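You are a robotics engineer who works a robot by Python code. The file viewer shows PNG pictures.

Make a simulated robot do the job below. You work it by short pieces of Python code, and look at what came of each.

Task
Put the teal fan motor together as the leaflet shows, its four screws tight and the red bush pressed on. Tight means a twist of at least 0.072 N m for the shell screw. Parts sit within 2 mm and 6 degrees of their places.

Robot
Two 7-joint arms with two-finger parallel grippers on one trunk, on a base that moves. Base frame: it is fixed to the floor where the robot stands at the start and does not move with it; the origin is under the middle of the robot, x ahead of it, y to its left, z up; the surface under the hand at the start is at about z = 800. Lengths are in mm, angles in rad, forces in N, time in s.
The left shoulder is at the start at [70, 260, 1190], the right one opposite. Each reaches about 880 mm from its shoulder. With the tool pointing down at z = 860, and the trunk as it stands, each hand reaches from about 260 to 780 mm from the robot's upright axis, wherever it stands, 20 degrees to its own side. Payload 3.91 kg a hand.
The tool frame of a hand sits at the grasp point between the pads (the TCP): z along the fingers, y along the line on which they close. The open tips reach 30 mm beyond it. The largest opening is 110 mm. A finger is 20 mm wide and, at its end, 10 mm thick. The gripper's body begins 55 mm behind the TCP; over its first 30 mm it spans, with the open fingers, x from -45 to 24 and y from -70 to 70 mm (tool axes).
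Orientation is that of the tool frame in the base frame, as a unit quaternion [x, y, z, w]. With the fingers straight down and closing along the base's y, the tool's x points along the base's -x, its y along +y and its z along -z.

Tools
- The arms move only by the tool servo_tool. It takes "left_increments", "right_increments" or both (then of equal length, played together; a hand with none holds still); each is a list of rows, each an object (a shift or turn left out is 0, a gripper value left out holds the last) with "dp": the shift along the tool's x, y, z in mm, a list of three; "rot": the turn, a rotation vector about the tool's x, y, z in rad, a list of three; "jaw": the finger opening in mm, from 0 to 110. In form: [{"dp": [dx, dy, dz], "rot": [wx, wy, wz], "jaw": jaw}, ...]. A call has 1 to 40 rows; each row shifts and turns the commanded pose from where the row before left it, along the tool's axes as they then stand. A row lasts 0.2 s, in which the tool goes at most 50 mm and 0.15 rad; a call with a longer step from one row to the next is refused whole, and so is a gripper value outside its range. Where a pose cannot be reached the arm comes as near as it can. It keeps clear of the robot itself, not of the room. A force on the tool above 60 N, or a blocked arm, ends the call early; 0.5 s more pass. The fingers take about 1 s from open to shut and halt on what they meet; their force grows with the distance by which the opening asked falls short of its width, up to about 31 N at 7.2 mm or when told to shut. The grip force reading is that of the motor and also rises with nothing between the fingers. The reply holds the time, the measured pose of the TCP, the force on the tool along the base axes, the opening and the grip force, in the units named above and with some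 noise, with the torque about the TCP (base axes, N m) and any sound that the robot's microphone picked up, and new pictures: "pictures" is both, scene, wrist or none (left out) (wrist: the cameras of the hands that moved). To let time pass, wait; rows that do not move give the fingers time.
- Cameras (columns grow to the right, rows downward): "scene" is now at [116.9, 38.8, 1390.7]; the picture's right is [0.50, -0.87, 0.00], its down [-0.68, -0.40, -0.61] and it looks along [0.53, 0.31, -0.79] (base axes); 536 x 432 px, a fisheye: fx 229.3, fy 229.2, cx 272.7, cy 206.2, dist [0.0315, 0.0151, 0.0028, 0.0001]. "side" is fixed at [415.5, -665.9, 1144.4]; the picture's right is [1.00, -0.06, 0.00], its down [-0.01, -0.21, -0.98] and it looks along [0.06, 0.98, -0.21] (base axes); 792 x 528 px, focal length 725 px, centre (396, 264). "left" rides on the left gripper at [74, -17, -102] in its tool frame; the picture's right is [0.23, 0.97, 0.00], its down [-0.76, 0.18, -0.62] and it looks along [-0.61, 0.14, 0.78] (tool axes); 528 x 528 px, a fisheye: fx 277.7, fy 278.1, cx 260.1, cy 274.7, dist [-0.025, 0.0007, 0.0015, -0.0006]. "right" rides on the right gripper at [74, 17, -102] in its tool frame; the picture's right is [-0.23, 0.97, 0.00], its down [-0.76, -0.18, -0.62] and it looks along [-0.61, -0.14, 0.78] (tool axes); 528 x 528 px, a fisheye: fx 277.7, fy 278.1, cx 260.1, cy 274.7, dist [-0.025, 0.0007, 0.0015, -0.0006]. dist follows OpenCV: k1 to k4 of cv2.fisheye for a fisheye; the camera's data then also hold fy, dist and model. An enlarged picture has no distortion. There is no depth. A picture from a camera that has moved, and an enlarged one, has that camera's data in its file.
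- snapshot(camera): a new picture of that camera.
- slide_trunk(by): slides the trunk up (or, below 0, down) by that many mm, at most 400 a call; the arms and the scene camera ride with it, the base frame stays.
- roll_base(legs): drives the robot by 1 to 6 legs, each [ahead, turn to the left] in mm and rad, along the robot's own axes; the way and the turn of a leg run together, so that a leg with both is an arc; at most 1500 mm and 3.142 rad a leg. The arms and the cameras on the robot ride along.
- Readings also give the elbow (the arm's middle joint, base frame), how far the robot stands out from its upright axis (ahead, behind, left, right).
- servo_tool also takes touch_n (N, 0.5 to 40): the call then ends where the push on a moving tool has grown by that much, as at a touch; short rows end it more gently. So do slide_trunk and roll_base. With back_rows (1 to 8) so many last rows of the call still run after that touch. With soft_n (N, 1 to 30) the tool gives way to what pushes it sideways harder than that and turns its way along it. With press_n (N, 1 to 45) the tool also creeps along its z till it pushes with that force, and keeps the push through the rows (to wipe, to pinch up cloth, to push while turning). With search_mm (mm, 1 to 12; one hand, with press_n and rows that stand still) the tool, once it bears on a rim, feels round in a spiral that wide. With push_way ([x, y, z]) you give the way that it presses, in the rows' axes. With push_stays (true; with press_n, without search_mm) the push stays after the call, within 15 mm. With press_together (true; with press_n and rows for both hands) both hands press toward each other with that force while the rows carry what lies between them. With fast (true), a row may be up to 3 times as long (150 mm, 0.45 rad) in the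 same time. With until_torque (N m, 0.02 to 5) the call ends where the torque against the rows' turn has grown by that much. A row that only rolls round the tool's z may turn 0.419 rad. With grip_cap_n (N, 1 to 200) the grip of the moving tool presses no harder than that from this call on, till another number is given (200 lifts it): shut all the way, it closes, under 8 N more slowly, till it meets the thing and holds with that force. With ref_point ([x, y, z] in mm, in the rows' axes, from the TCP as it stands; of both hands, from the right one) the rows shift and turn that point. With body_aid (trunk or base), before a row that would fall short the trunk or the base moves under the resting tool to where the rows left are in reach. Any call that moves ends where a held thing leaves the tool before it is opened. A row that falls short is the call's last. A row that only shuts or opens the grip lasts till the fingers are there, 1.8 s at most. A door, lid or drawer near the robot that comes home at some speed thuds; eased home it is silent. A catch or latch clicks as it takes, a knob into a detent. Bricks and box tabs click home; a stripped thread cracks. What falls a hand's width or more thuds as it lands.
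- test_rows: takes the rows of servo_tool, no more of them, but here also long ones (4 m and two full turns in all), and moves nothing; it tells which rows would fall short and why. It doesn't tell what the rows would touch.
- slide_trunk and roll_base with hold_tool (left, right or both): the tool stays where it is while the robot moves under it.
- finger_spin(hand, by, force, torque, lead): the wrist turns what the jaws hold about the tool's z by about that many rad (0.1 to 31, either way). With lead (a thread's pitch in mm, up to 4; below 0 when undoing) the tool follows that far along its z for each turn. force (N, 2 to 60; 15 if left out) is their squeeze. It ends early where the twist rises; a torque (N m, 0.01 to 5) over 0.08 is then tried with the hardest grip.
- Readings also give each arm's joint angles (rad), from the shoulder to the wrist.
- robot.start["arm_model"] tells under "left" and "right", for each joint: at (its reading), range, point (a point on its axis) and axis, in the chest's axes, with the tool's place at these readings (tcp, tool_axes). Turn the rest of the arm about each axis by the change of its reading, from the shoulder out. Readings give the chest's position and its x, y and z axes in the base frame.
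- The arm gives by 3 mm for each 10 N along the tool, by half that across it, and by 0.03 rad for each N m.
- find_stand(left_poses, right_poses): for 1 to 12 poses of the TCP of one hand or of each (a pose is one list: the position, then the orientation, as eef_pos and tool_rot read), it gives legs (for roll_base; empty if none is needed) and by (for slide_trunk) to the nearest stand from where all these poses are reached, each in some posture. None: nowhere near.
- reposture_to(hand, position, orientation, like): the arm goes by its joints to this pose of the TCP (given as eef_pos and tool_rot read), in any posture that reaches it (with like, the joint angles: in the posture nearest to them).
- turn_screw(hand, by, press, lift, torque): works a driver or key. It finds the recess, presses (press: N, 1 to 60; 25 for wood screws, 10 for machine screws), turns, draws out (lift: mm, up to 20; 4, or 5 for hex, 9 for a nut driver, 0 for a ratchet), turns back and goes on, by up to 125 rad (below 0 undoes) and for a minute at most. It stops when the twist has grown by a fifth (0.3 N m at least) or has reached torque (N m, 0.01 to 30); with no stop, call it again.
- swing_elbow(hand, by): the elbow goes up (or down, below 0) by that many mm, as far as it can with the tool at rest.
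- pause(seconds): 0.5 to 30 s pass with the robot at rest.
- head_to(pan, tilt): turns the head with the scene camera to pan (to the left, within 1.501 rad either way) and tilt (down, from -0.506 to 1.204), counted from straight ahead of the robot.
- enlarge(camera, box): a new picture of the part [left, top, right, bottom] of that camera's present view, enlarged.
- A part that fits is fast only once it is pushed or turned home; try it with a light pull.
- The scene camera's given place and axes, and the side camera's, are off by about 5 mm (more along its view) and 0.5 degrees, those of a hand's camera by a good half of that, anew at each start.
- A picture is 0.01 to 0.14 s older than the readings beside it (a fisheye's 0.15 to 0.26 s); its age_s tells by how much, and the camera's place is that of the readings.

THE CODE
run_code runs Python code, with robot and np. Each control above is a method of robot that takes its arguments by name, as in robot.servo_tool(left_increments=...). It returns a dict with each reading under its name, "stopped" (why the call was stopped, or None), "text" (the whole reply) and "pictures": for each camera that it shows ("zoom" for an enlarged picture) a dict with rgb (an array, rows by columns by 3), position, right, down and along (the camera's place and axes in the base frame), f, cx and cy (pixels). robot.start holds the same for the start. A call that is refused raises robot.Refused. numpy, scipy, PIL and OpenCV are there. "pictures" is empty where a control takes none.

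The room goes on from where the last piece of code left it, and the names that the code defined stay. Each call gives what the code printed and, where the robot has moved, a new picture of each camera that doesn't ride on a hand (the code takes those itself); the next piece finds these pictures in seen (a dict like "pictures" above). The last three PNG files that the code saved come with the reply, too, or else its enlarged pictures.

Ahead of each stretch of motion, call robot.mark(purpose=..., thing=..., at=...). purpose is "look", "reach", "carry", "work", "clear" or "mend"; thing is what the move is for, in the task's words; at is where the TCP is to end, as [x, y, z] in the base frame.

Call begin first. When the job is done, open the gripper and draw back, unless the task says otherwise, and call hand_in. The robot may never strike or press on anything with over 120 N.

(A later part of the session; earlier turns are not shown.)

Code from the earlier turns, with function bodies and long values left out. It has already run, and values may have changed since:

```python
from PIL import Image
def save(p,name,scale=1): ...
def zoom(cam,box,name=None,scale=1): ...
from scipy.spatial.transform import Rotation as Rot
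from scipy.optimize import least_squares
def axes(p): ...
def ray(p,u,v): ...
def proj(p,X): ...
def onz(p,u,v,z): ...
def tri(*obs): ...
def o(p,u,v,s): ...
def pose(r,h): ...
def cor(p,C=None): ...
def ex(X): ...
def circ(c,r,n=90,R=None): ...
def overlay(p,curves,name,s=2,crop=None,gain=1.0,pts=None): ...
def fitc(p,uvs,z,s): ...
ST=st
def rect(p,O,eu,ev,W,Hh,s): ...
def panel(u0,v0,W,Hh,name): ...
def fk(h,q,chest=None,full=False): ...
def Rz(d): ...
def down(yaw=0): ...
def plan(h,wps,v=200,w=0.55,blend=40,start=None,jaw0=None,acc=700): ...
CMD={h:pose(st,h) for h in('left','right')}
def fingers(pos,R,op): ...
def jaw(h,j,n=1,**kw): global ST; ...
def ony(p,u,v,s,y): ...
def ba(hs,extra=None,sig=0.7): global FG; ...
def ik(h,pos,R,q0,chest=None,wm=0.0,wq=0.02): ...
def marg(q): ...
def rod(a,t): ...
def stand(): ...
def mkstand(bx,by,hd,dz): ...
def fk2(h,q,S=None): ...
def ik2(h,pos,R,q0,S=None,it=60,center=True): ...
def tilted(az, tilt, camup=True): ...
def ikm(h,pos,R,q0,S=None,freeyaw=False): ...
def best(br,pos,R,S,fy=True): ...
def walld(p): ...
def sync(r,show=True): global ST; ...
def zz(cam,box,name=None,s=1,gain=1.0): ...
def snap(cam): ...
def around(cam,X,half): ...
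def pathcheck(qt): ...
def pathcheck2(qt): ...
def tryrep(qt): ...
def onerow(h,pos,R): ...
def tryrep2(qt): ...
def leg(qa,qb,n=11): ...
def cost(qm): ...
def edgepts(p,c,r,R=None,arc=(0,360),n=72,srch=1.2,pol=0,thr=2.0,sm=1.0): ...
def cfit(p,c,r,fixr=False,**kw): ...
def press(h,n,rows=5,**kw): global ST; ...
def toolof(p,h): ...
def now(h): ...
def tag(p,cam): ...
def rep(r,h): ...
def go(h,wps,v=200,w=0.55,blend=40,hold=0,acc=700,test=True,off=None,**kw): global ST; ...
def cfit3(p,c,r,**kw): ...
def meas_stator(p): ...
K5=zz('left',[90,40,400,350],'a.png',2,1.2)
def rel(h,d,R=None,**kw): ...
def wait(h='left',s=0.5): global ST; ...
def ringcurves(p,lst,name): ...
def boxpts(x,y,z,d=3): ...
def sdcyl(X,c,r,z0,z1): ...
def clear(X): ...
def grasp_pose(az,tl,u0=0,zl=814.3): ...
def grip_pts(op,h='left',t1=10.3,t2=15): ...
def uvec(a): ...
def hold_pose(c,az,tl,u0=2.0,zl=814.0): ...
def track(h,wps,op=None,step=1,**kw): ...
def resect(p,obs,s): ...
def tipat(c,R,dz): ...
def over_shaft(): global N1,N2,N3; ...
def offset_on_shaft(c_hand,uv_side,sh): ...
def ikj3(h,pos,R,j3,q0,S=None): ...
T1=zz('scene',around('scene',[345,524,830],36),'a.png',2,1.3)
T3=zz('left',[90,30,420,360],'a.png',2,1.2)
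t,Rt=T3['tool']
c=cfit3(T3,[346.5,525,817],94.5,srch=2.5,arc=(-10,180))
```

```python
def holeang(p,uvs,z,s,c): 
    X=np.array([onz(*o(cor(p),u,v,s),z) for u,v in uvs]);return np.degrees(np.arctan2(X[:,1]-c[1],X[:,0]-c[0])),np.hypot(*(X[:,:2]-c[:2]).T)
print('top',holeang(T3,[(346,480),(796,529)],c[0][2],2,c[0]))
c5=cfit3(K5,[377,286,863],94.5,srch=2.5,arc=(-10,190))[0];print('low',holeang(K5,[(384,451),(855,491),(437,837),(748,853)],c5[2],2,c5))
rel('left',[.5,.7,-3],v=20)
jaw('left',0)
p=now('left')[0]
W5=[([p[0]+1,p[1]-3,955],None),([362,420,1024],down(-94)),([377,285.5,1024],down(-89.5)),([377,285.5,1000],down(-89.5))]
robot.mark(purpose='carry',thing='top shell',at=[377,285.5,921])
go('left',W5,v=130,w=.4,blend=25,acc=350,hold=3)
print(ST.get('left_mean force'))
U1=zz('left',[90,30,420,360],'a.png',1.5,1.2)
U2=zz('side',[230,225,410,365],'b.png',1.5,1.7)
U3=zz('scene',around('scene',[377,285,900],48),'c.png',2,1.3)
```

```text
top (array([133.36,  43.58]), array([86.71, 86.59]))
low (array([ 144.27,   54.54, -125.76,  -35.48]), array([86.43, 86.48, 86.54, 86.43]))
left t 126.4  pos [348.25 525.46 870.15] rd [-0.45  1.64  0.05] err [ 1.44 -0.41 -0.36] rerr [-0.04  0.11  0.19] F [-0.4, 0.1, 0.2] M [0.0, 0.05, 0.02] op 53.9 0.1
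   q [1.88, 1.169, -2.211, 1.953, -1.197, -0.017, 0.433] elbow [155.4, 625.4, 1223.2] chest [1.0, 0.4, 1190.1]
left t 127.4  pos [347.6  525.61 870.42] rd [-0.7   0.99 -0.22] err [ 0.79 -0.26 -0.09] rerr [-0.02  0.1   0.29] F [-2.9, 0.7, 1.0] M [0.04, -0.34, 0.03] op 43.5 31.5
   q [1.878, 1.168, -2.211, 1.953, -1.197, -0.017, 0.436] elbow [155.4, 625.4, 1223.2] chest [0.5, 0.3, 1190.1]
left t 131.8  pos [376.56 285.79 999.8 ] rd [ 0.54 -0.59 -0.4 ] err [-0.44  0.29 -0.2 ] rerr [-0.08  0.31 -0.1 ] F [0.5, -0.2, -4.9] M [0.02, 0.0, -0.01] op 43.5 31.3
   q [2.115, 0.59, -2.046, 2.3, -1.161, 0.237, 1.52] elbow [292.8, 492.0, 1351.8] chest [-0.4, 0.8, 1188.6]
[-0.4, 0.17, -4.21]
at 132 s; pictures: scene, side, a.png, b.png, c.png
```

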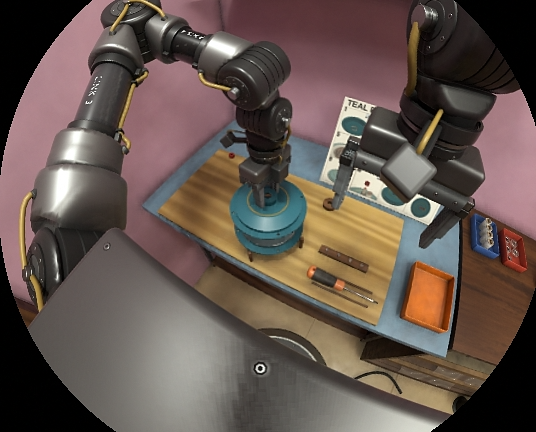

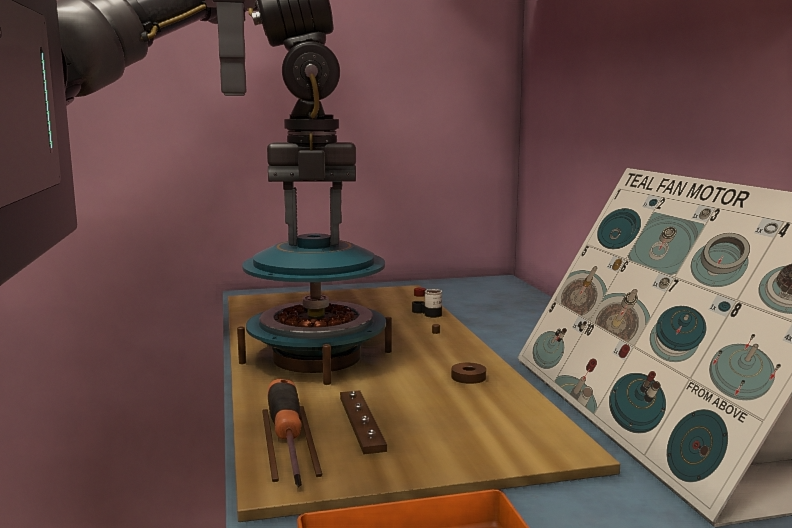

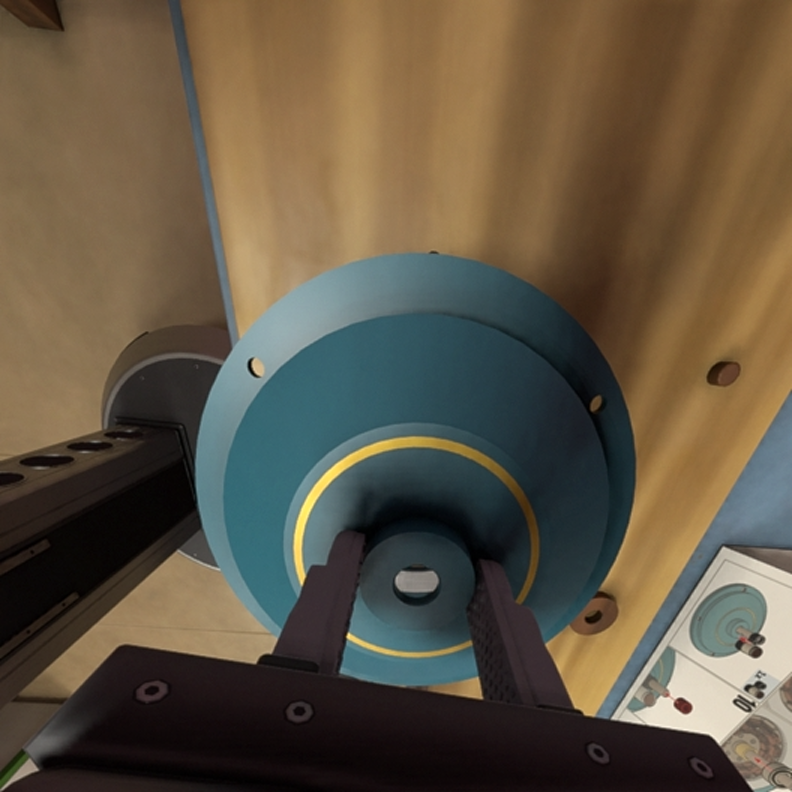

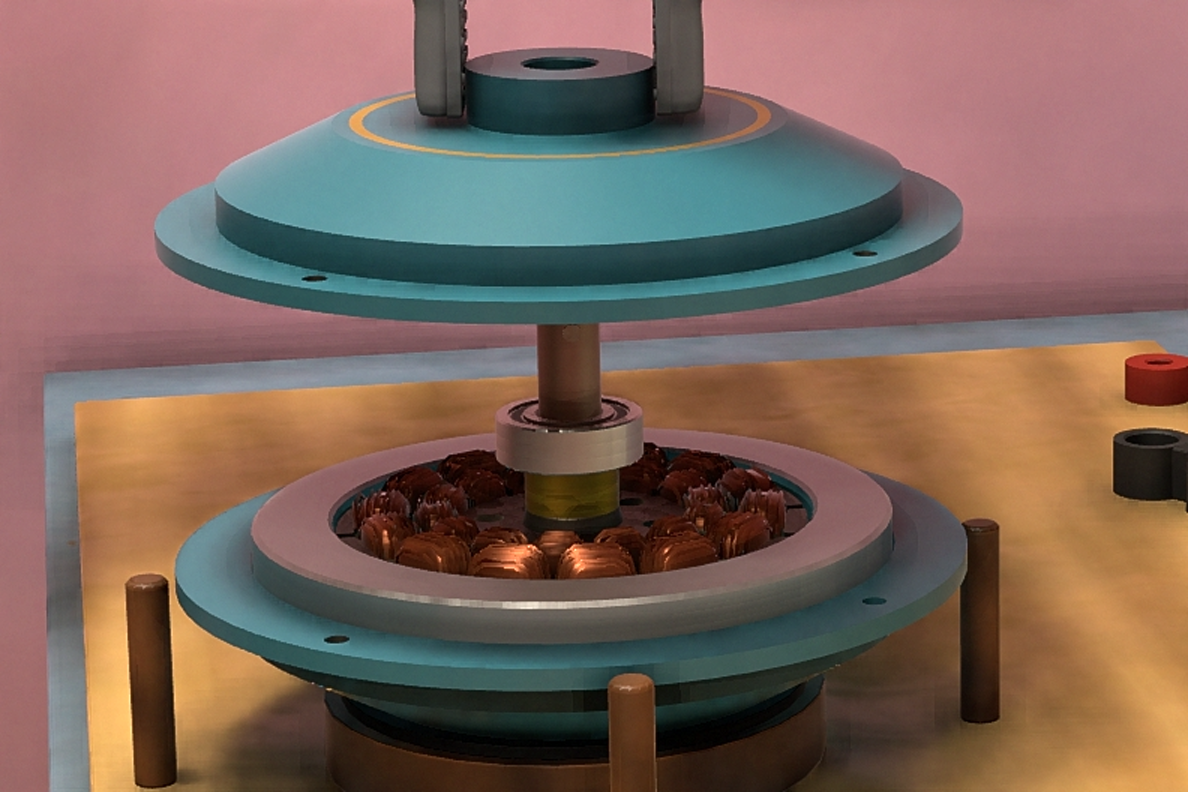

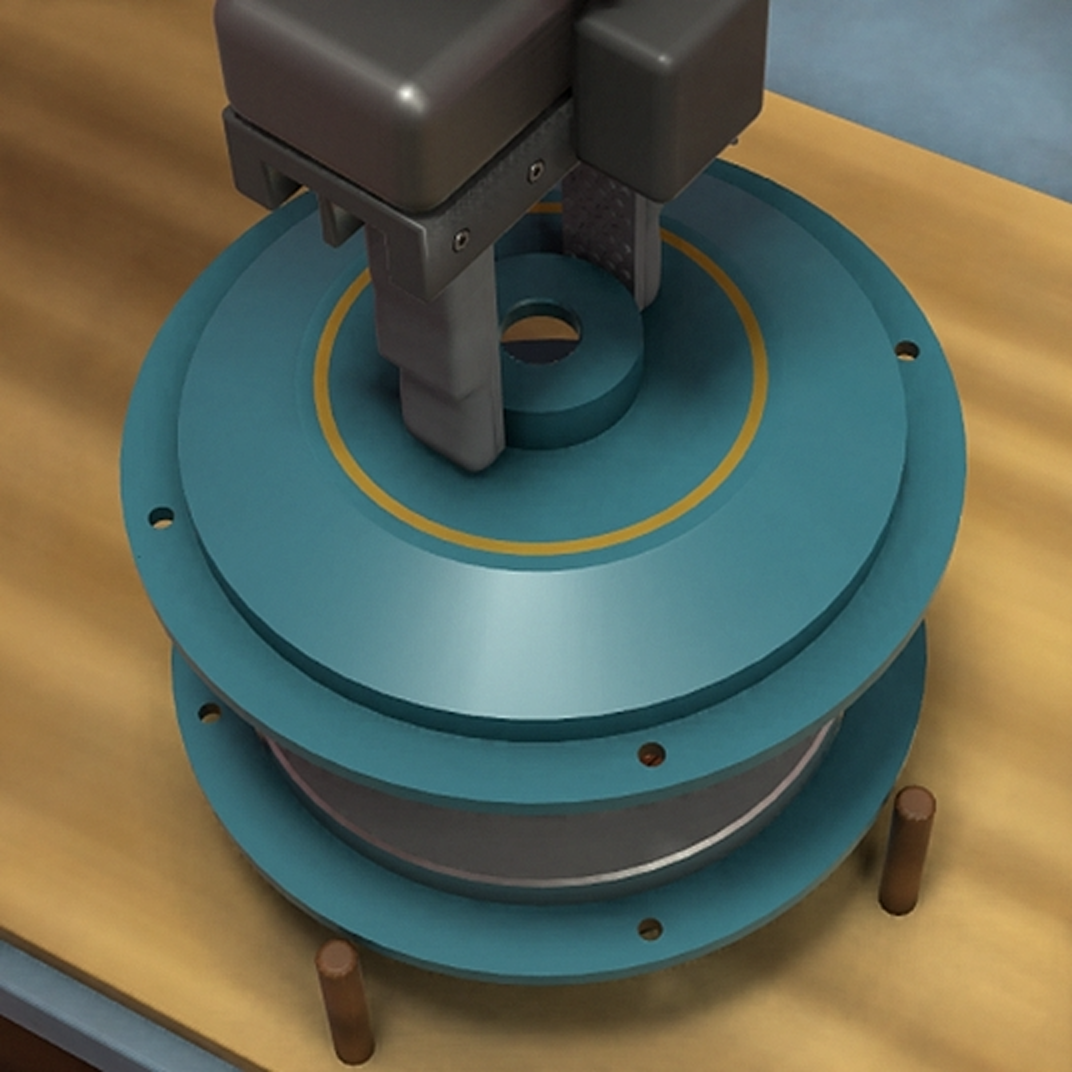

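```python
def T(a,b): return tri(o(cor(U2),*a,1.5),o(cor(U3),*b,2))
tA=T((314,278),(651,755));lA=T((336,639),(650,929));tB=T((865,253),(907,350));tH=T((560,64),(540,330));print(tA,lA,tB,tH,sep='\n')
print('dA',tA[0]-lA[0])
zt=(tA[0][2]+tB[0][2])/2
print('scene top',cfit(U3,[376,285,zt],94.5,srch=2.5,arc=(100,330)),'low',cfit(U3,[376,285,lA[0][2]],94.5,srch=2.,arc=(135,160)))
print('scene holes D',onz(*o(cor(U3),160,517,2),zt),onz(*o(cor(U3),209,713,2),lA[0][2]))
print('side B',ony(U2,865,253,1.5,234.8),ony(U2,875,601,1.5,234.8))
t,Rt=U1['tool'];c=cfit3(U1,[t[0],t[1],t[2]-54],94.5,srch=2.5,arc=(-10,180))[0];print('in hand',c,c-t,holeang(U1,[(256,367),(598,403)],c[2],1.5,c))
print('stub',onz(*o(cor(U1),726,375,1.5),823.6),'holder',onz(*o(cor(U1),595,615,1.5),824),'ref',onz(*o(cor(K5),921,907,2),824),c5)
```

```text
(array([323.83, 213.33, 945.64]), array([0.11, 0.11]))
(array([325.67, 214.13, 863.05]), array([0.02, 0.02]))
(array([444.83, 231.52, 945.37]), array([0.1, 0.1]))
(array([375.57, 282.88, 980.48]), array([0.17, 0.17]))
dA [-1.84 -0.8  82.59]
scene top (array([375.36, 283.06, 945.51]), 94.5, 72, 0.06) low (array([376.8 , 283.48, 863.05]), 95.65, 72, 0.04)
scene holes D [305.67 334.62 945.51] [305.57 334.82 863.05]
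side B [444.86 234.8  944.58] [446.43 234.8  862.71]
in hand [376.48 284.86 946.72] [ -0.08  -0.92 -53.08] (array([143.48,  53.82]), array([86.33, 86.73]))
stub [553.11 385.37 823.6 ] holder [573.41 197.01 824.  ] ref [572.76 194.37 824.  ] [377.35 285.83 863.79]
at 132 s; pictures: none, as the robot has not moved
```

```python
YT=-89.5+0.75
p=now('left')[0];go('left',[(p+[.8,1.3,-23],down(YT))],v=40,hold=2)
def look_top():
    global U1,U2,U3
    U1=zz('left',[90,30,420,360],'a.png',1.5,1.2)
    U2=zz('side',[230,225,410,365],'b.png',1.5,1.7)
    U3=zz('scene',around('scene',[377,285,890],46),'c.png',2,1.3)
def blob(p,X,r=2.3):
    c=cfit(p,X,r,srch=1.0,n=36,thr=.8);return c[0]
look_top()
```

```text
left t 133.0  pos [377.09 286.34 974.89] rd [-0.99 -0.14  0.71] err [-0.27 -0.75 -1.91] rerr [ 0.33 -0.05  0.09] F [0.8, 0.2, -4.3] M [-0.02, -0.01, -0.01] op 43.5 31.2
   q [2.058, 0.583, -2.063, 2.299, -1.155, 0.162, 1.534] elbow [309.1, 491.4, 1330.7] chest [-0.4, 0.6, 1188.6]
at 133 s; pictures: scene, side, a.png, b.png, c.png
```

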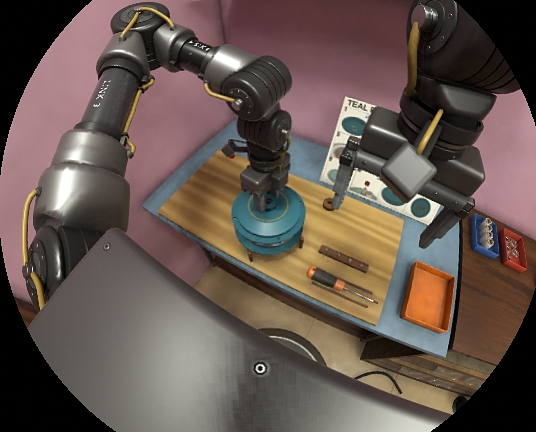

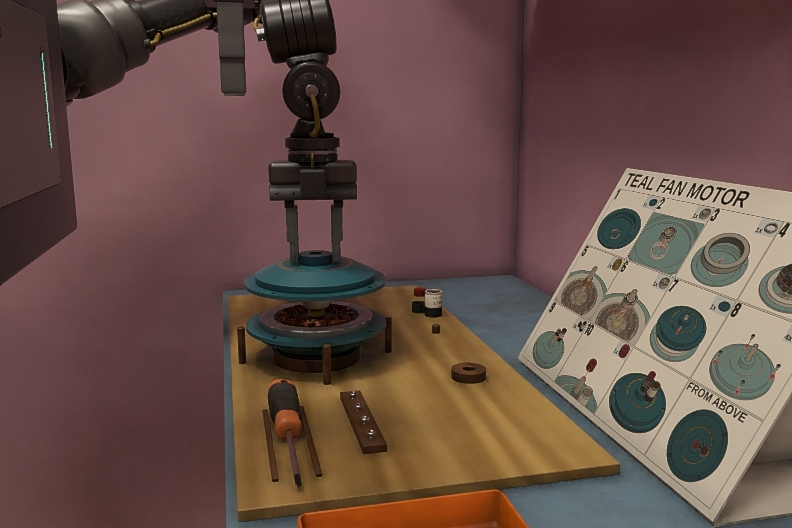

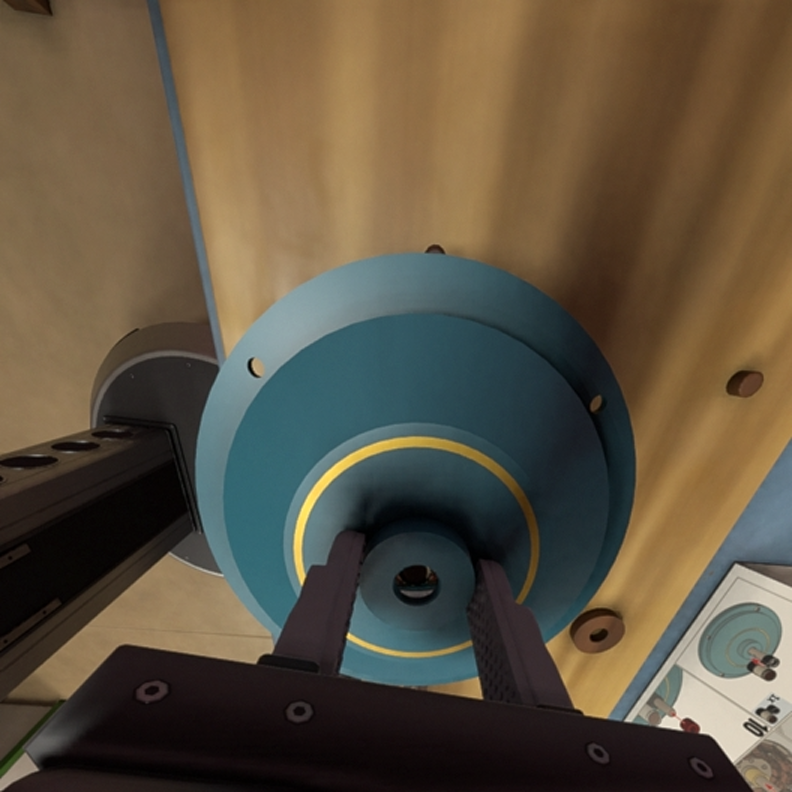

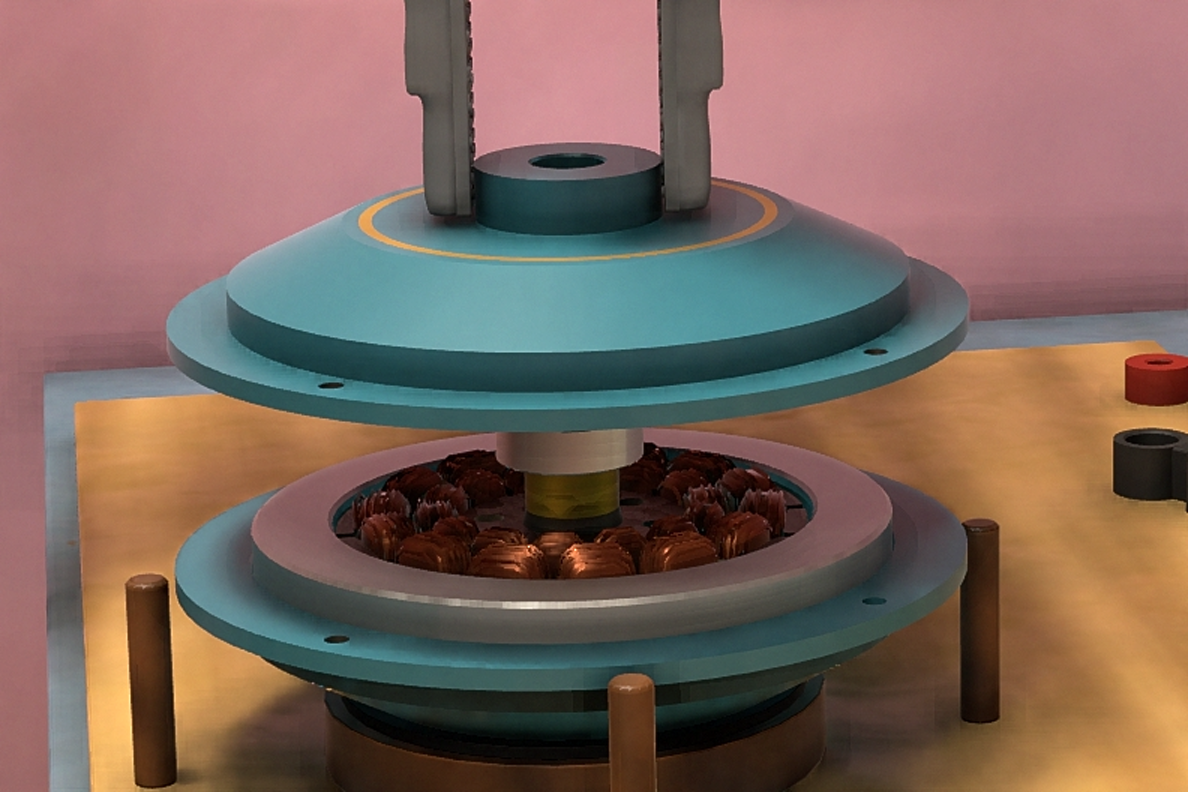

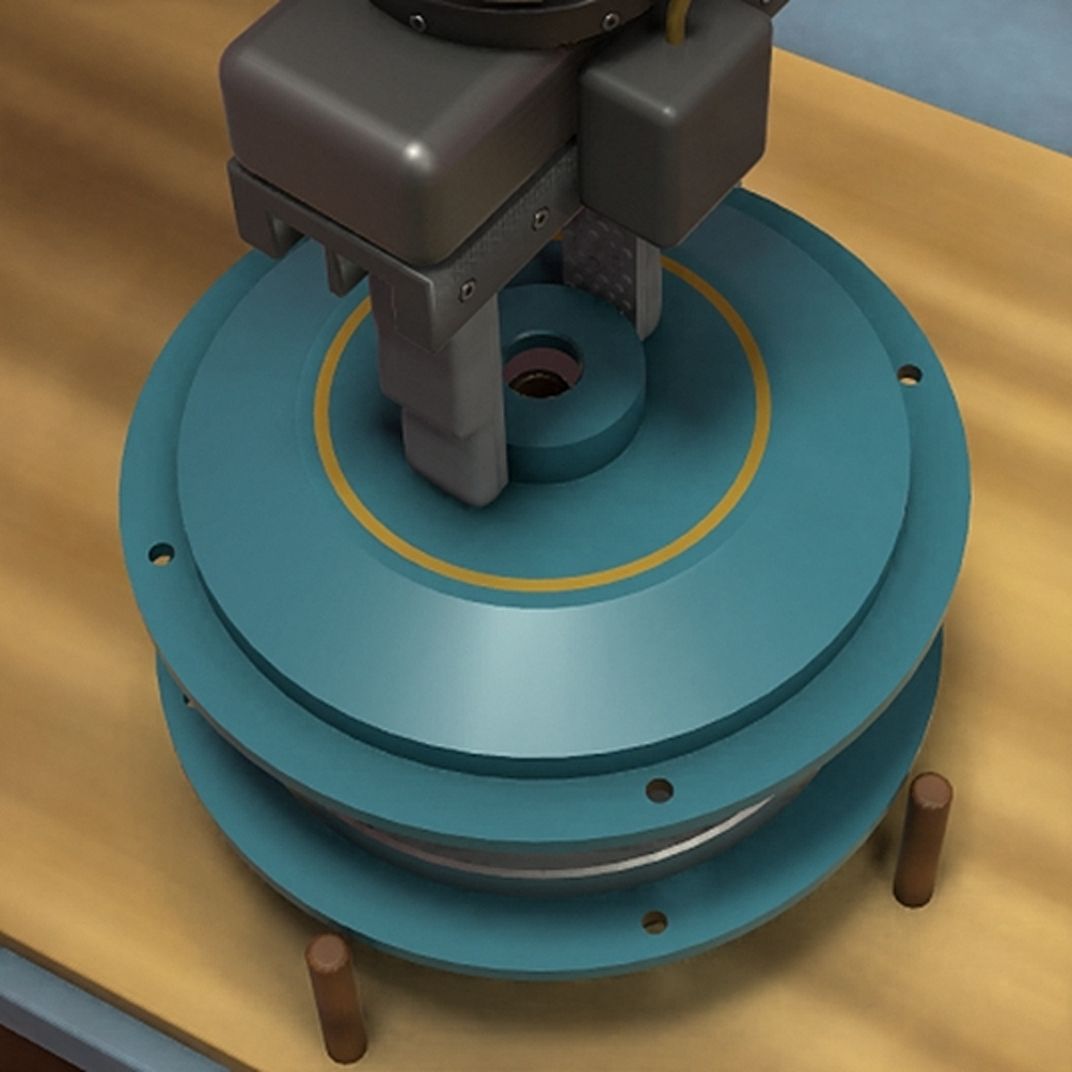

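```python
tA=T((330,385),(659,790));lA=T((336,639),(654,922));tB=T((876,351),(909,375));tH=T((567,161),(543,364));print(tA,lA,tB,tH,sep='\n');print('dA',tA[0]-lA[0],'B dx',tB[0][0]-ony(U2,875,601,1.5,233.5)[0])
zt=(tA[0][2]+tB[0][2])/2;ct=cfit(U3,[376,285,zt],94.5,srch=2.5,arc=(100,330));print(ct)
lowc=lA[0][:2]-86.5*uvec(-125.65)[:2];print('low centre',lowc,'offset',ct[0][:2]-lowc,'angle',np.degrees(np.arctan2(*(tB[0]-tA[0])[1::-1])))
```

```text
(array([326.41, 214.25, 921.32]), array([0.02, 0.02]))
(array([325.65, 214.36, 862.98]), array([0.01, 0.01]))
(array([446.91, 233.99, 921.82]), array([0.27, 0.27]))
(array([376.57, 283.66, 957.15]), array([0.12, 0.12]))
dA [ 0.76 -0.11 58.34] B dx 0.5172138454269088
(array([376.65, 284.52, 921.57]), 94.53, 72, 0.08)
low centre [376.07 284.65] offset [ 0.58 -0.14] angle 9.301273822271153
at 133 s; pictures: none, as the robot has not moved
```

```python
p=now('left')[0]
go('left',[(p+[-.5,0,-3],None),(p+[-.5,0,-58],None)],v=20,blend=1,touch_n=7,hold=2)
look_top()
```

```text
left t 136.8 STOP pos [377.1  285.83 921.04] rd [-1.1   0.77  0.56] err [ 0.51 -0.51  4.15] rerr [ 0.21 -0.01  0.15] F [-0.6, 0.3, -2.5] M [0.08, 0.16, -0.02] op 43.5 31.0
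   q [1.93, 0.564, -2.112, 2.265, -1.124, 0.023, 1.51] elbow [326.1, 490.9, 1290.9] chest [-0.4, 0.6, 1186.9]
   >> stopped in row 16 (left hand): the force on the tool changed by as much as was asked; the commanded pose now lies on the row's line, as far along as the tool got
at 137 s; pictures: scene, side, a.png, b.png, c.png
```

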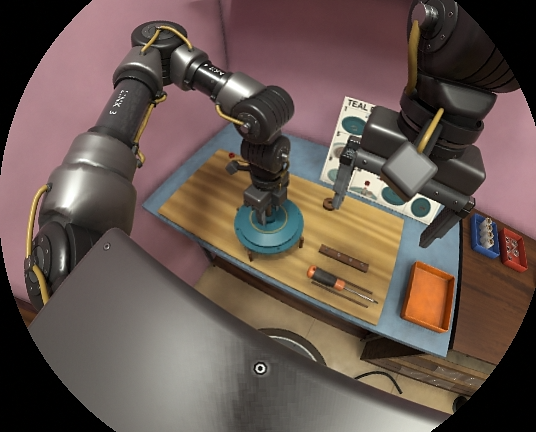

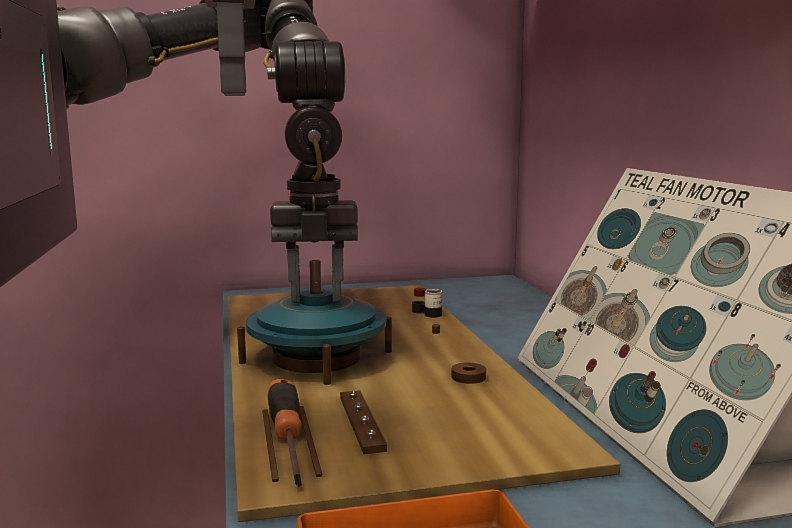

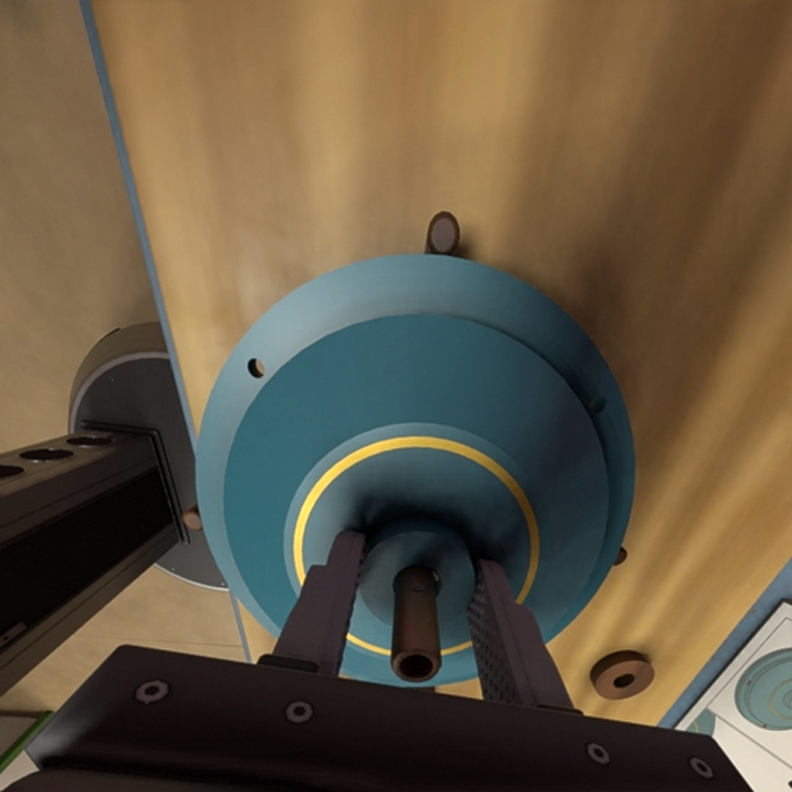

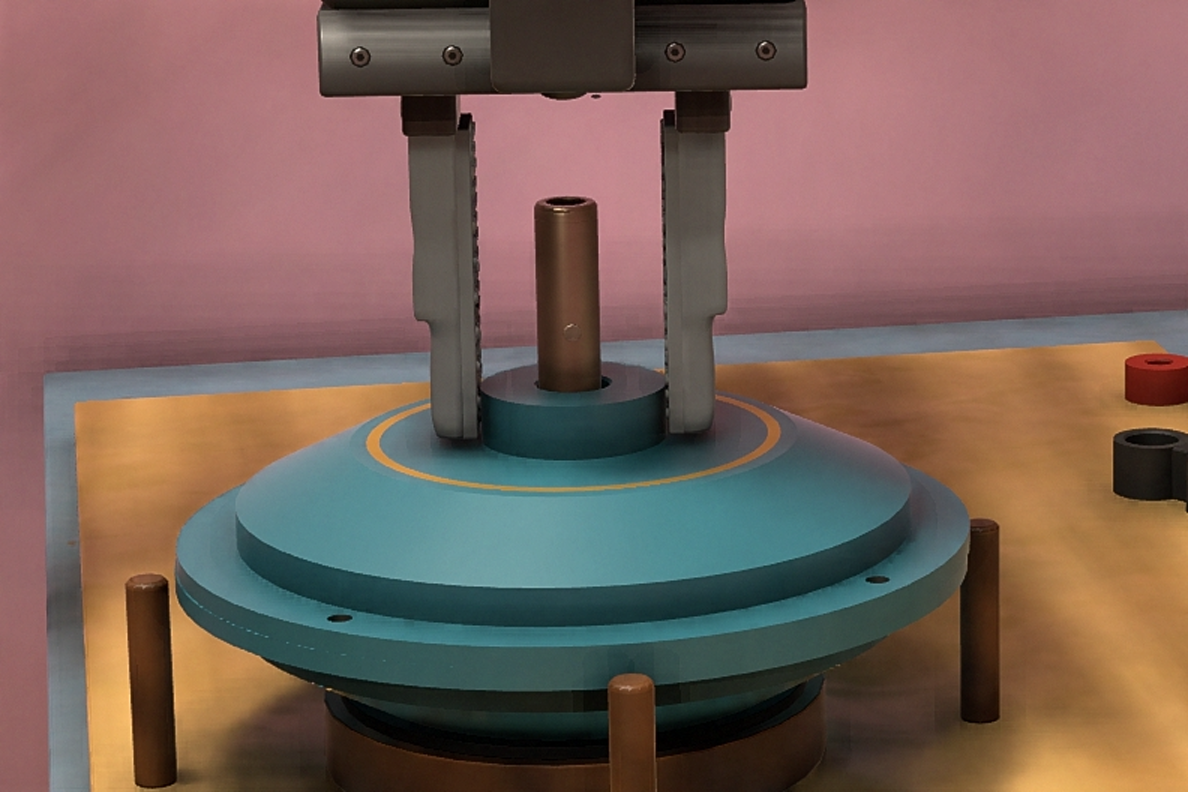

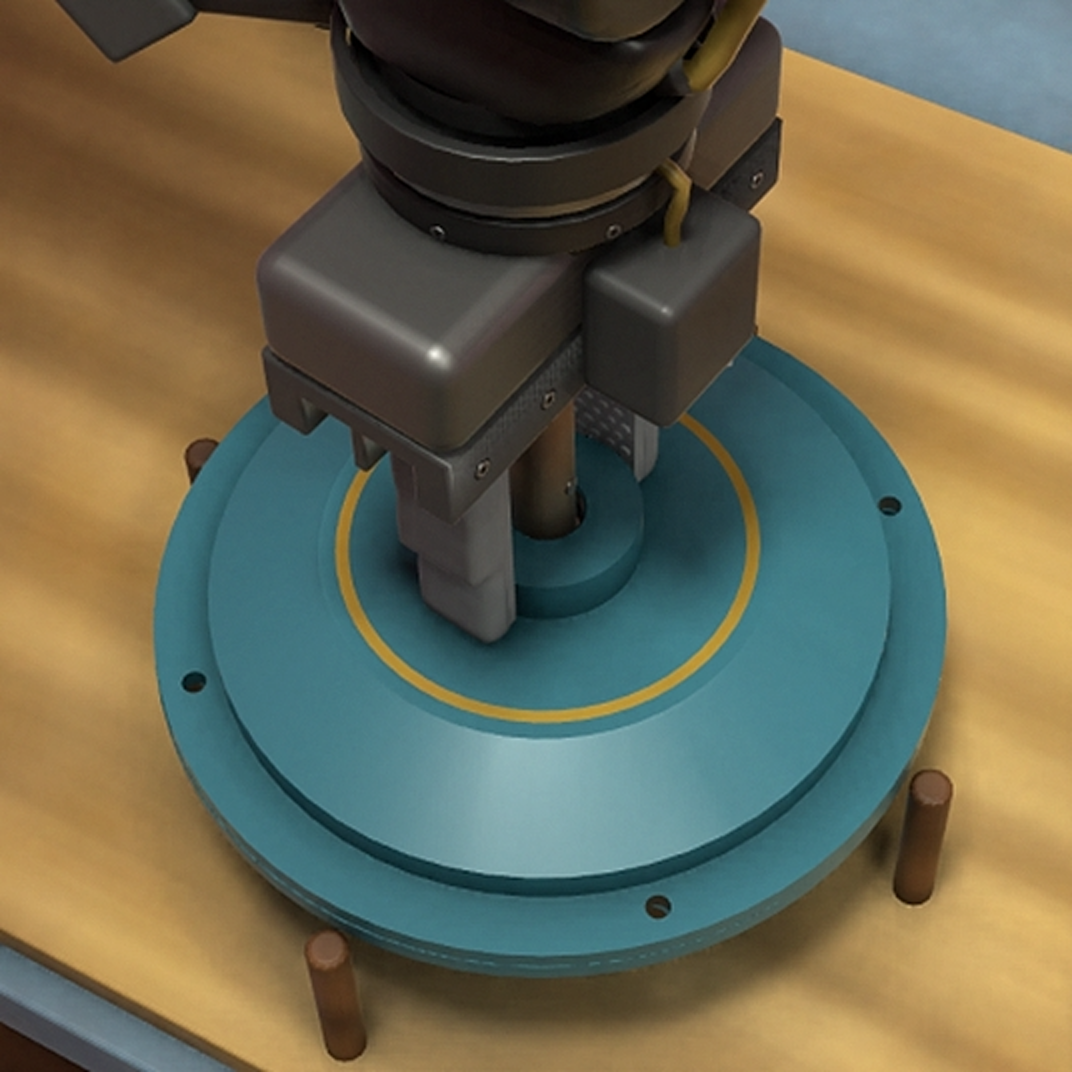

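```python
wait()
def hole_xy(c,ang): return np.array([c[0],c[1],868.])+86.5*uvec(ang)
ANG={'A':-125.65,'B':-35.65,'C':54.35,'D':144.35}
def holes_look():
    ims=[]
    for k in 'DC':
        p=zz('left',around('left',hole_xy([377,286],ANG[k]),20));ims.append(np.clip(p['rgb']*1.6,0,255).astype(np.uint8))
    Image.fromarray(np.hstack(ims)).save('a.png')
    a=zz('side',[238,305,328,365],'b.png',1.5,2.2);b=zz('side',[310,305,400,365],'c.png',1.5,2.2);return a,b
Va,Vb=holes_look()
tA=T((340,618),(657,906));tB=T((877,579),(889,505));print(tA,tB,np.degrees(np.arctan2(*(tB[0]-tA[0])[1::-1])),lA[0])
```

```text
left t 137.3  pos [377.09 285.91 921.05] rd [-1.09  0.69  0.55] err [-0.01  0.08  0.01] rerr [-0.01  0.01  0.  ] F [-0.5, 1.0, -2.6] M [0.08, 0.05, 0.04] op 43.5 31.0
   q [1.93, 0.565, -2.112, 2.265, -1.124, 0.023, 1.508] elbow [326.1, 490.9, 1290.9] chest [-0.3, 0.6, 1187.0]
(array([326.68, 214.38, 867.82]), array([0.04, 0.04])) (array([447.03, 234.65, 868.09]), array([0.13, 0.13])) 9.562961257859786 [325.65 214.36 862.98]
at 137 s; pictures: scene, side, a.png, b.png, c.png
```

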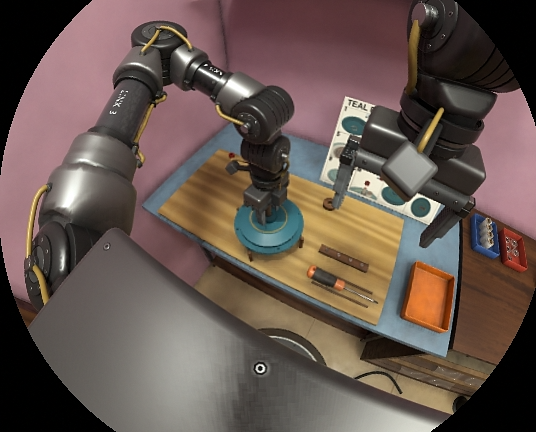

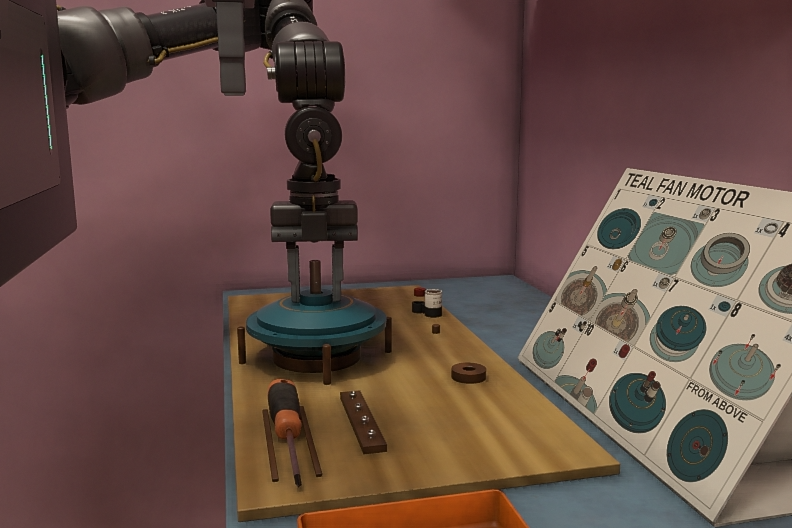

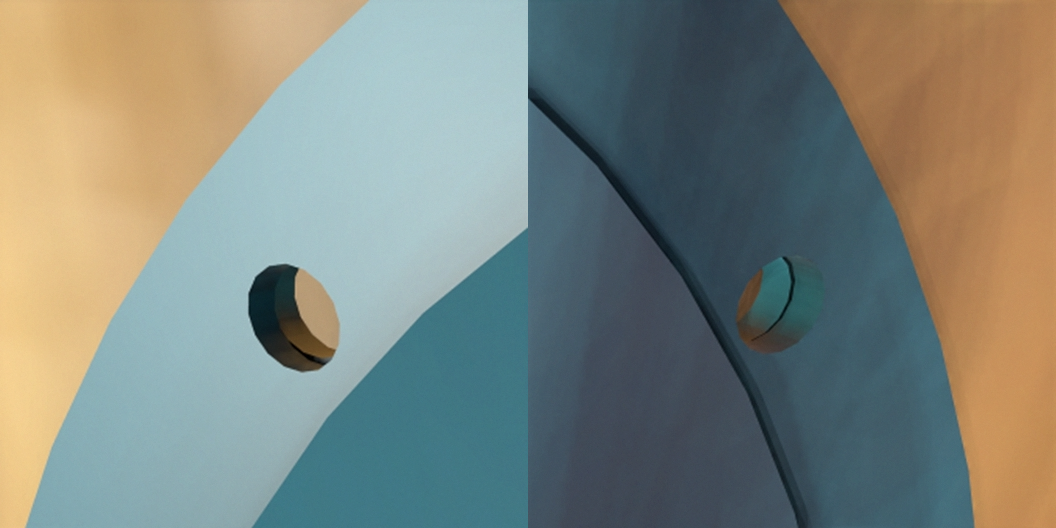

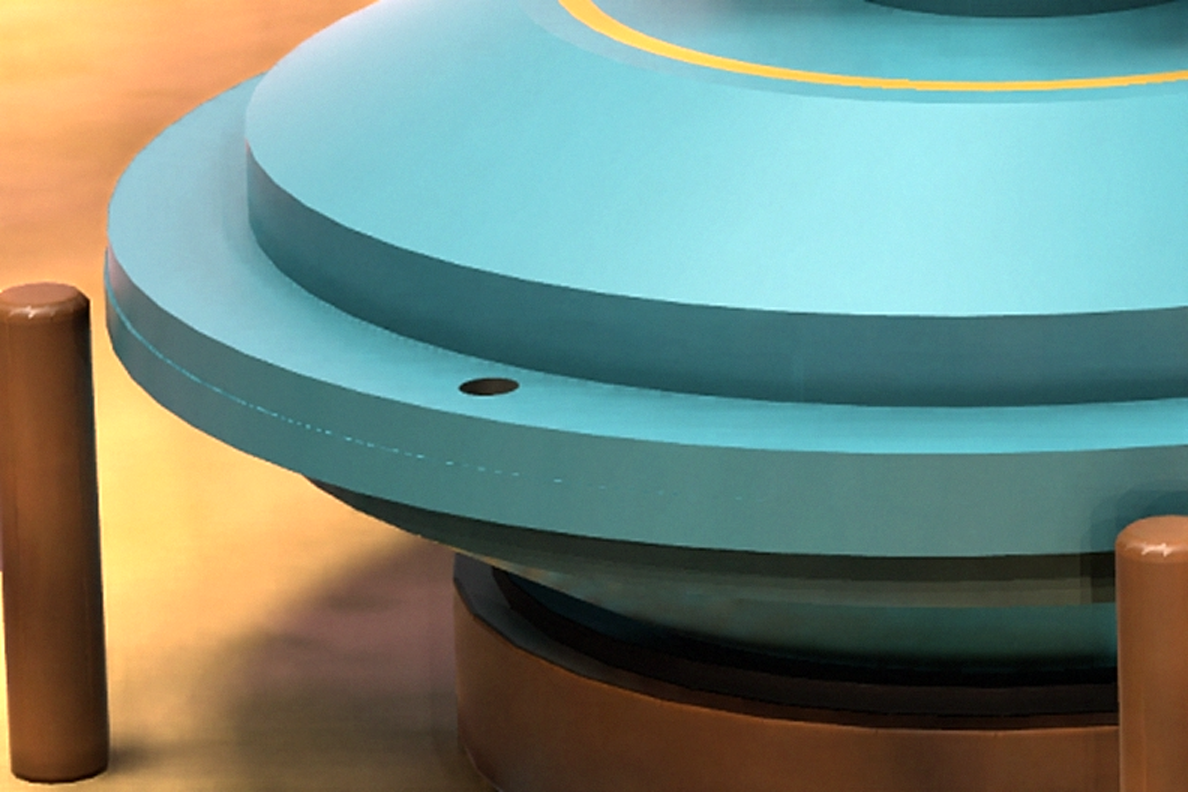

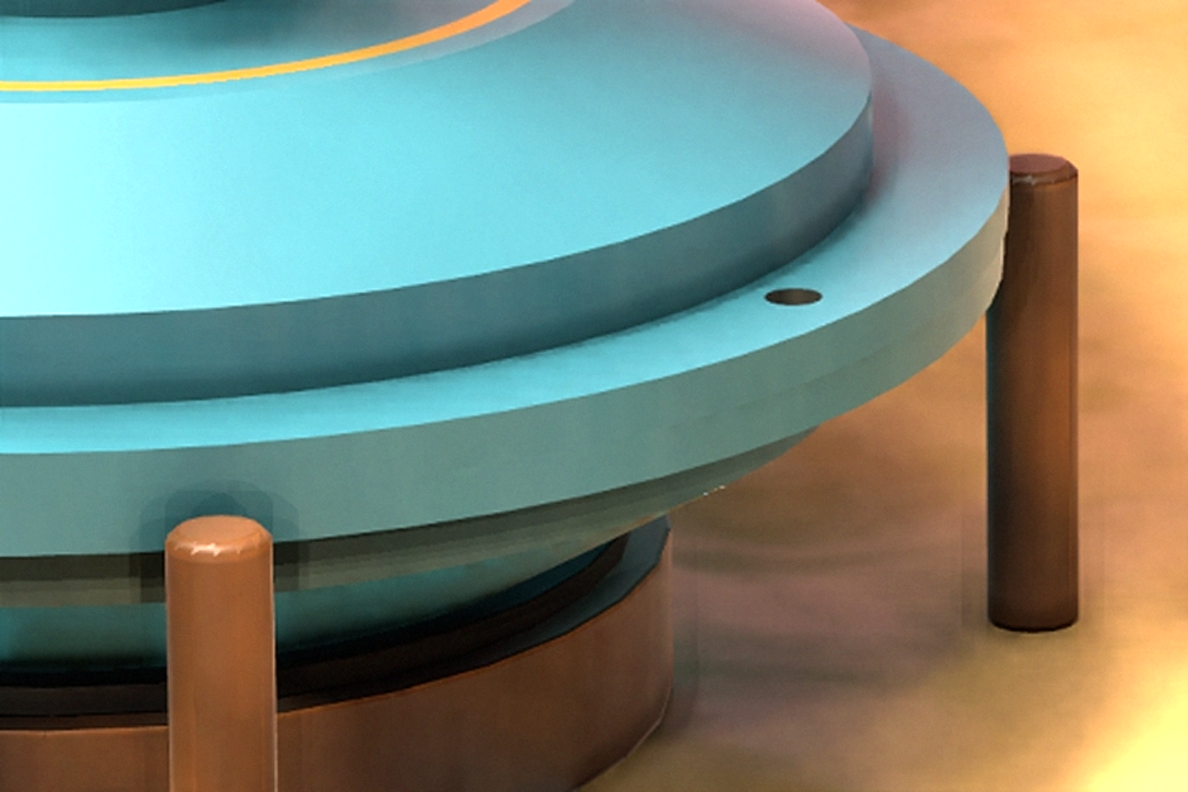

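```python
robot.mark(purpose='work',thing='top shell: line up the holes and press home',at=[376.4,285.9,920.5])
p,R=now('left');CMD['left']=(p,R)
go('left',[(p+[-.65,0,0],Rz(-.25)@R)],v=10,hold=2)
Va,Vb=holes_look()
```

```text
left t 138.0  pos [376.89 287.17 921.41] rd [-1.29 -0.87  0.19] err [0.45 1.26 0.36] rerr [ 0.09  0.08 -0.34] F [0.3, 0.1, -1.6] M [0.05, 0.28, -0.04] op 43.5 31.2
   q [1.93, 0.564, -2.112, 2.267, -1.124, 0.023, 1.503] elbow [326.1, 490.9, 1290.9] chest [-0.2, 0.6, 1187.0]
at 138 s; pictures: scene, side, a.png, b.png, c.png
```

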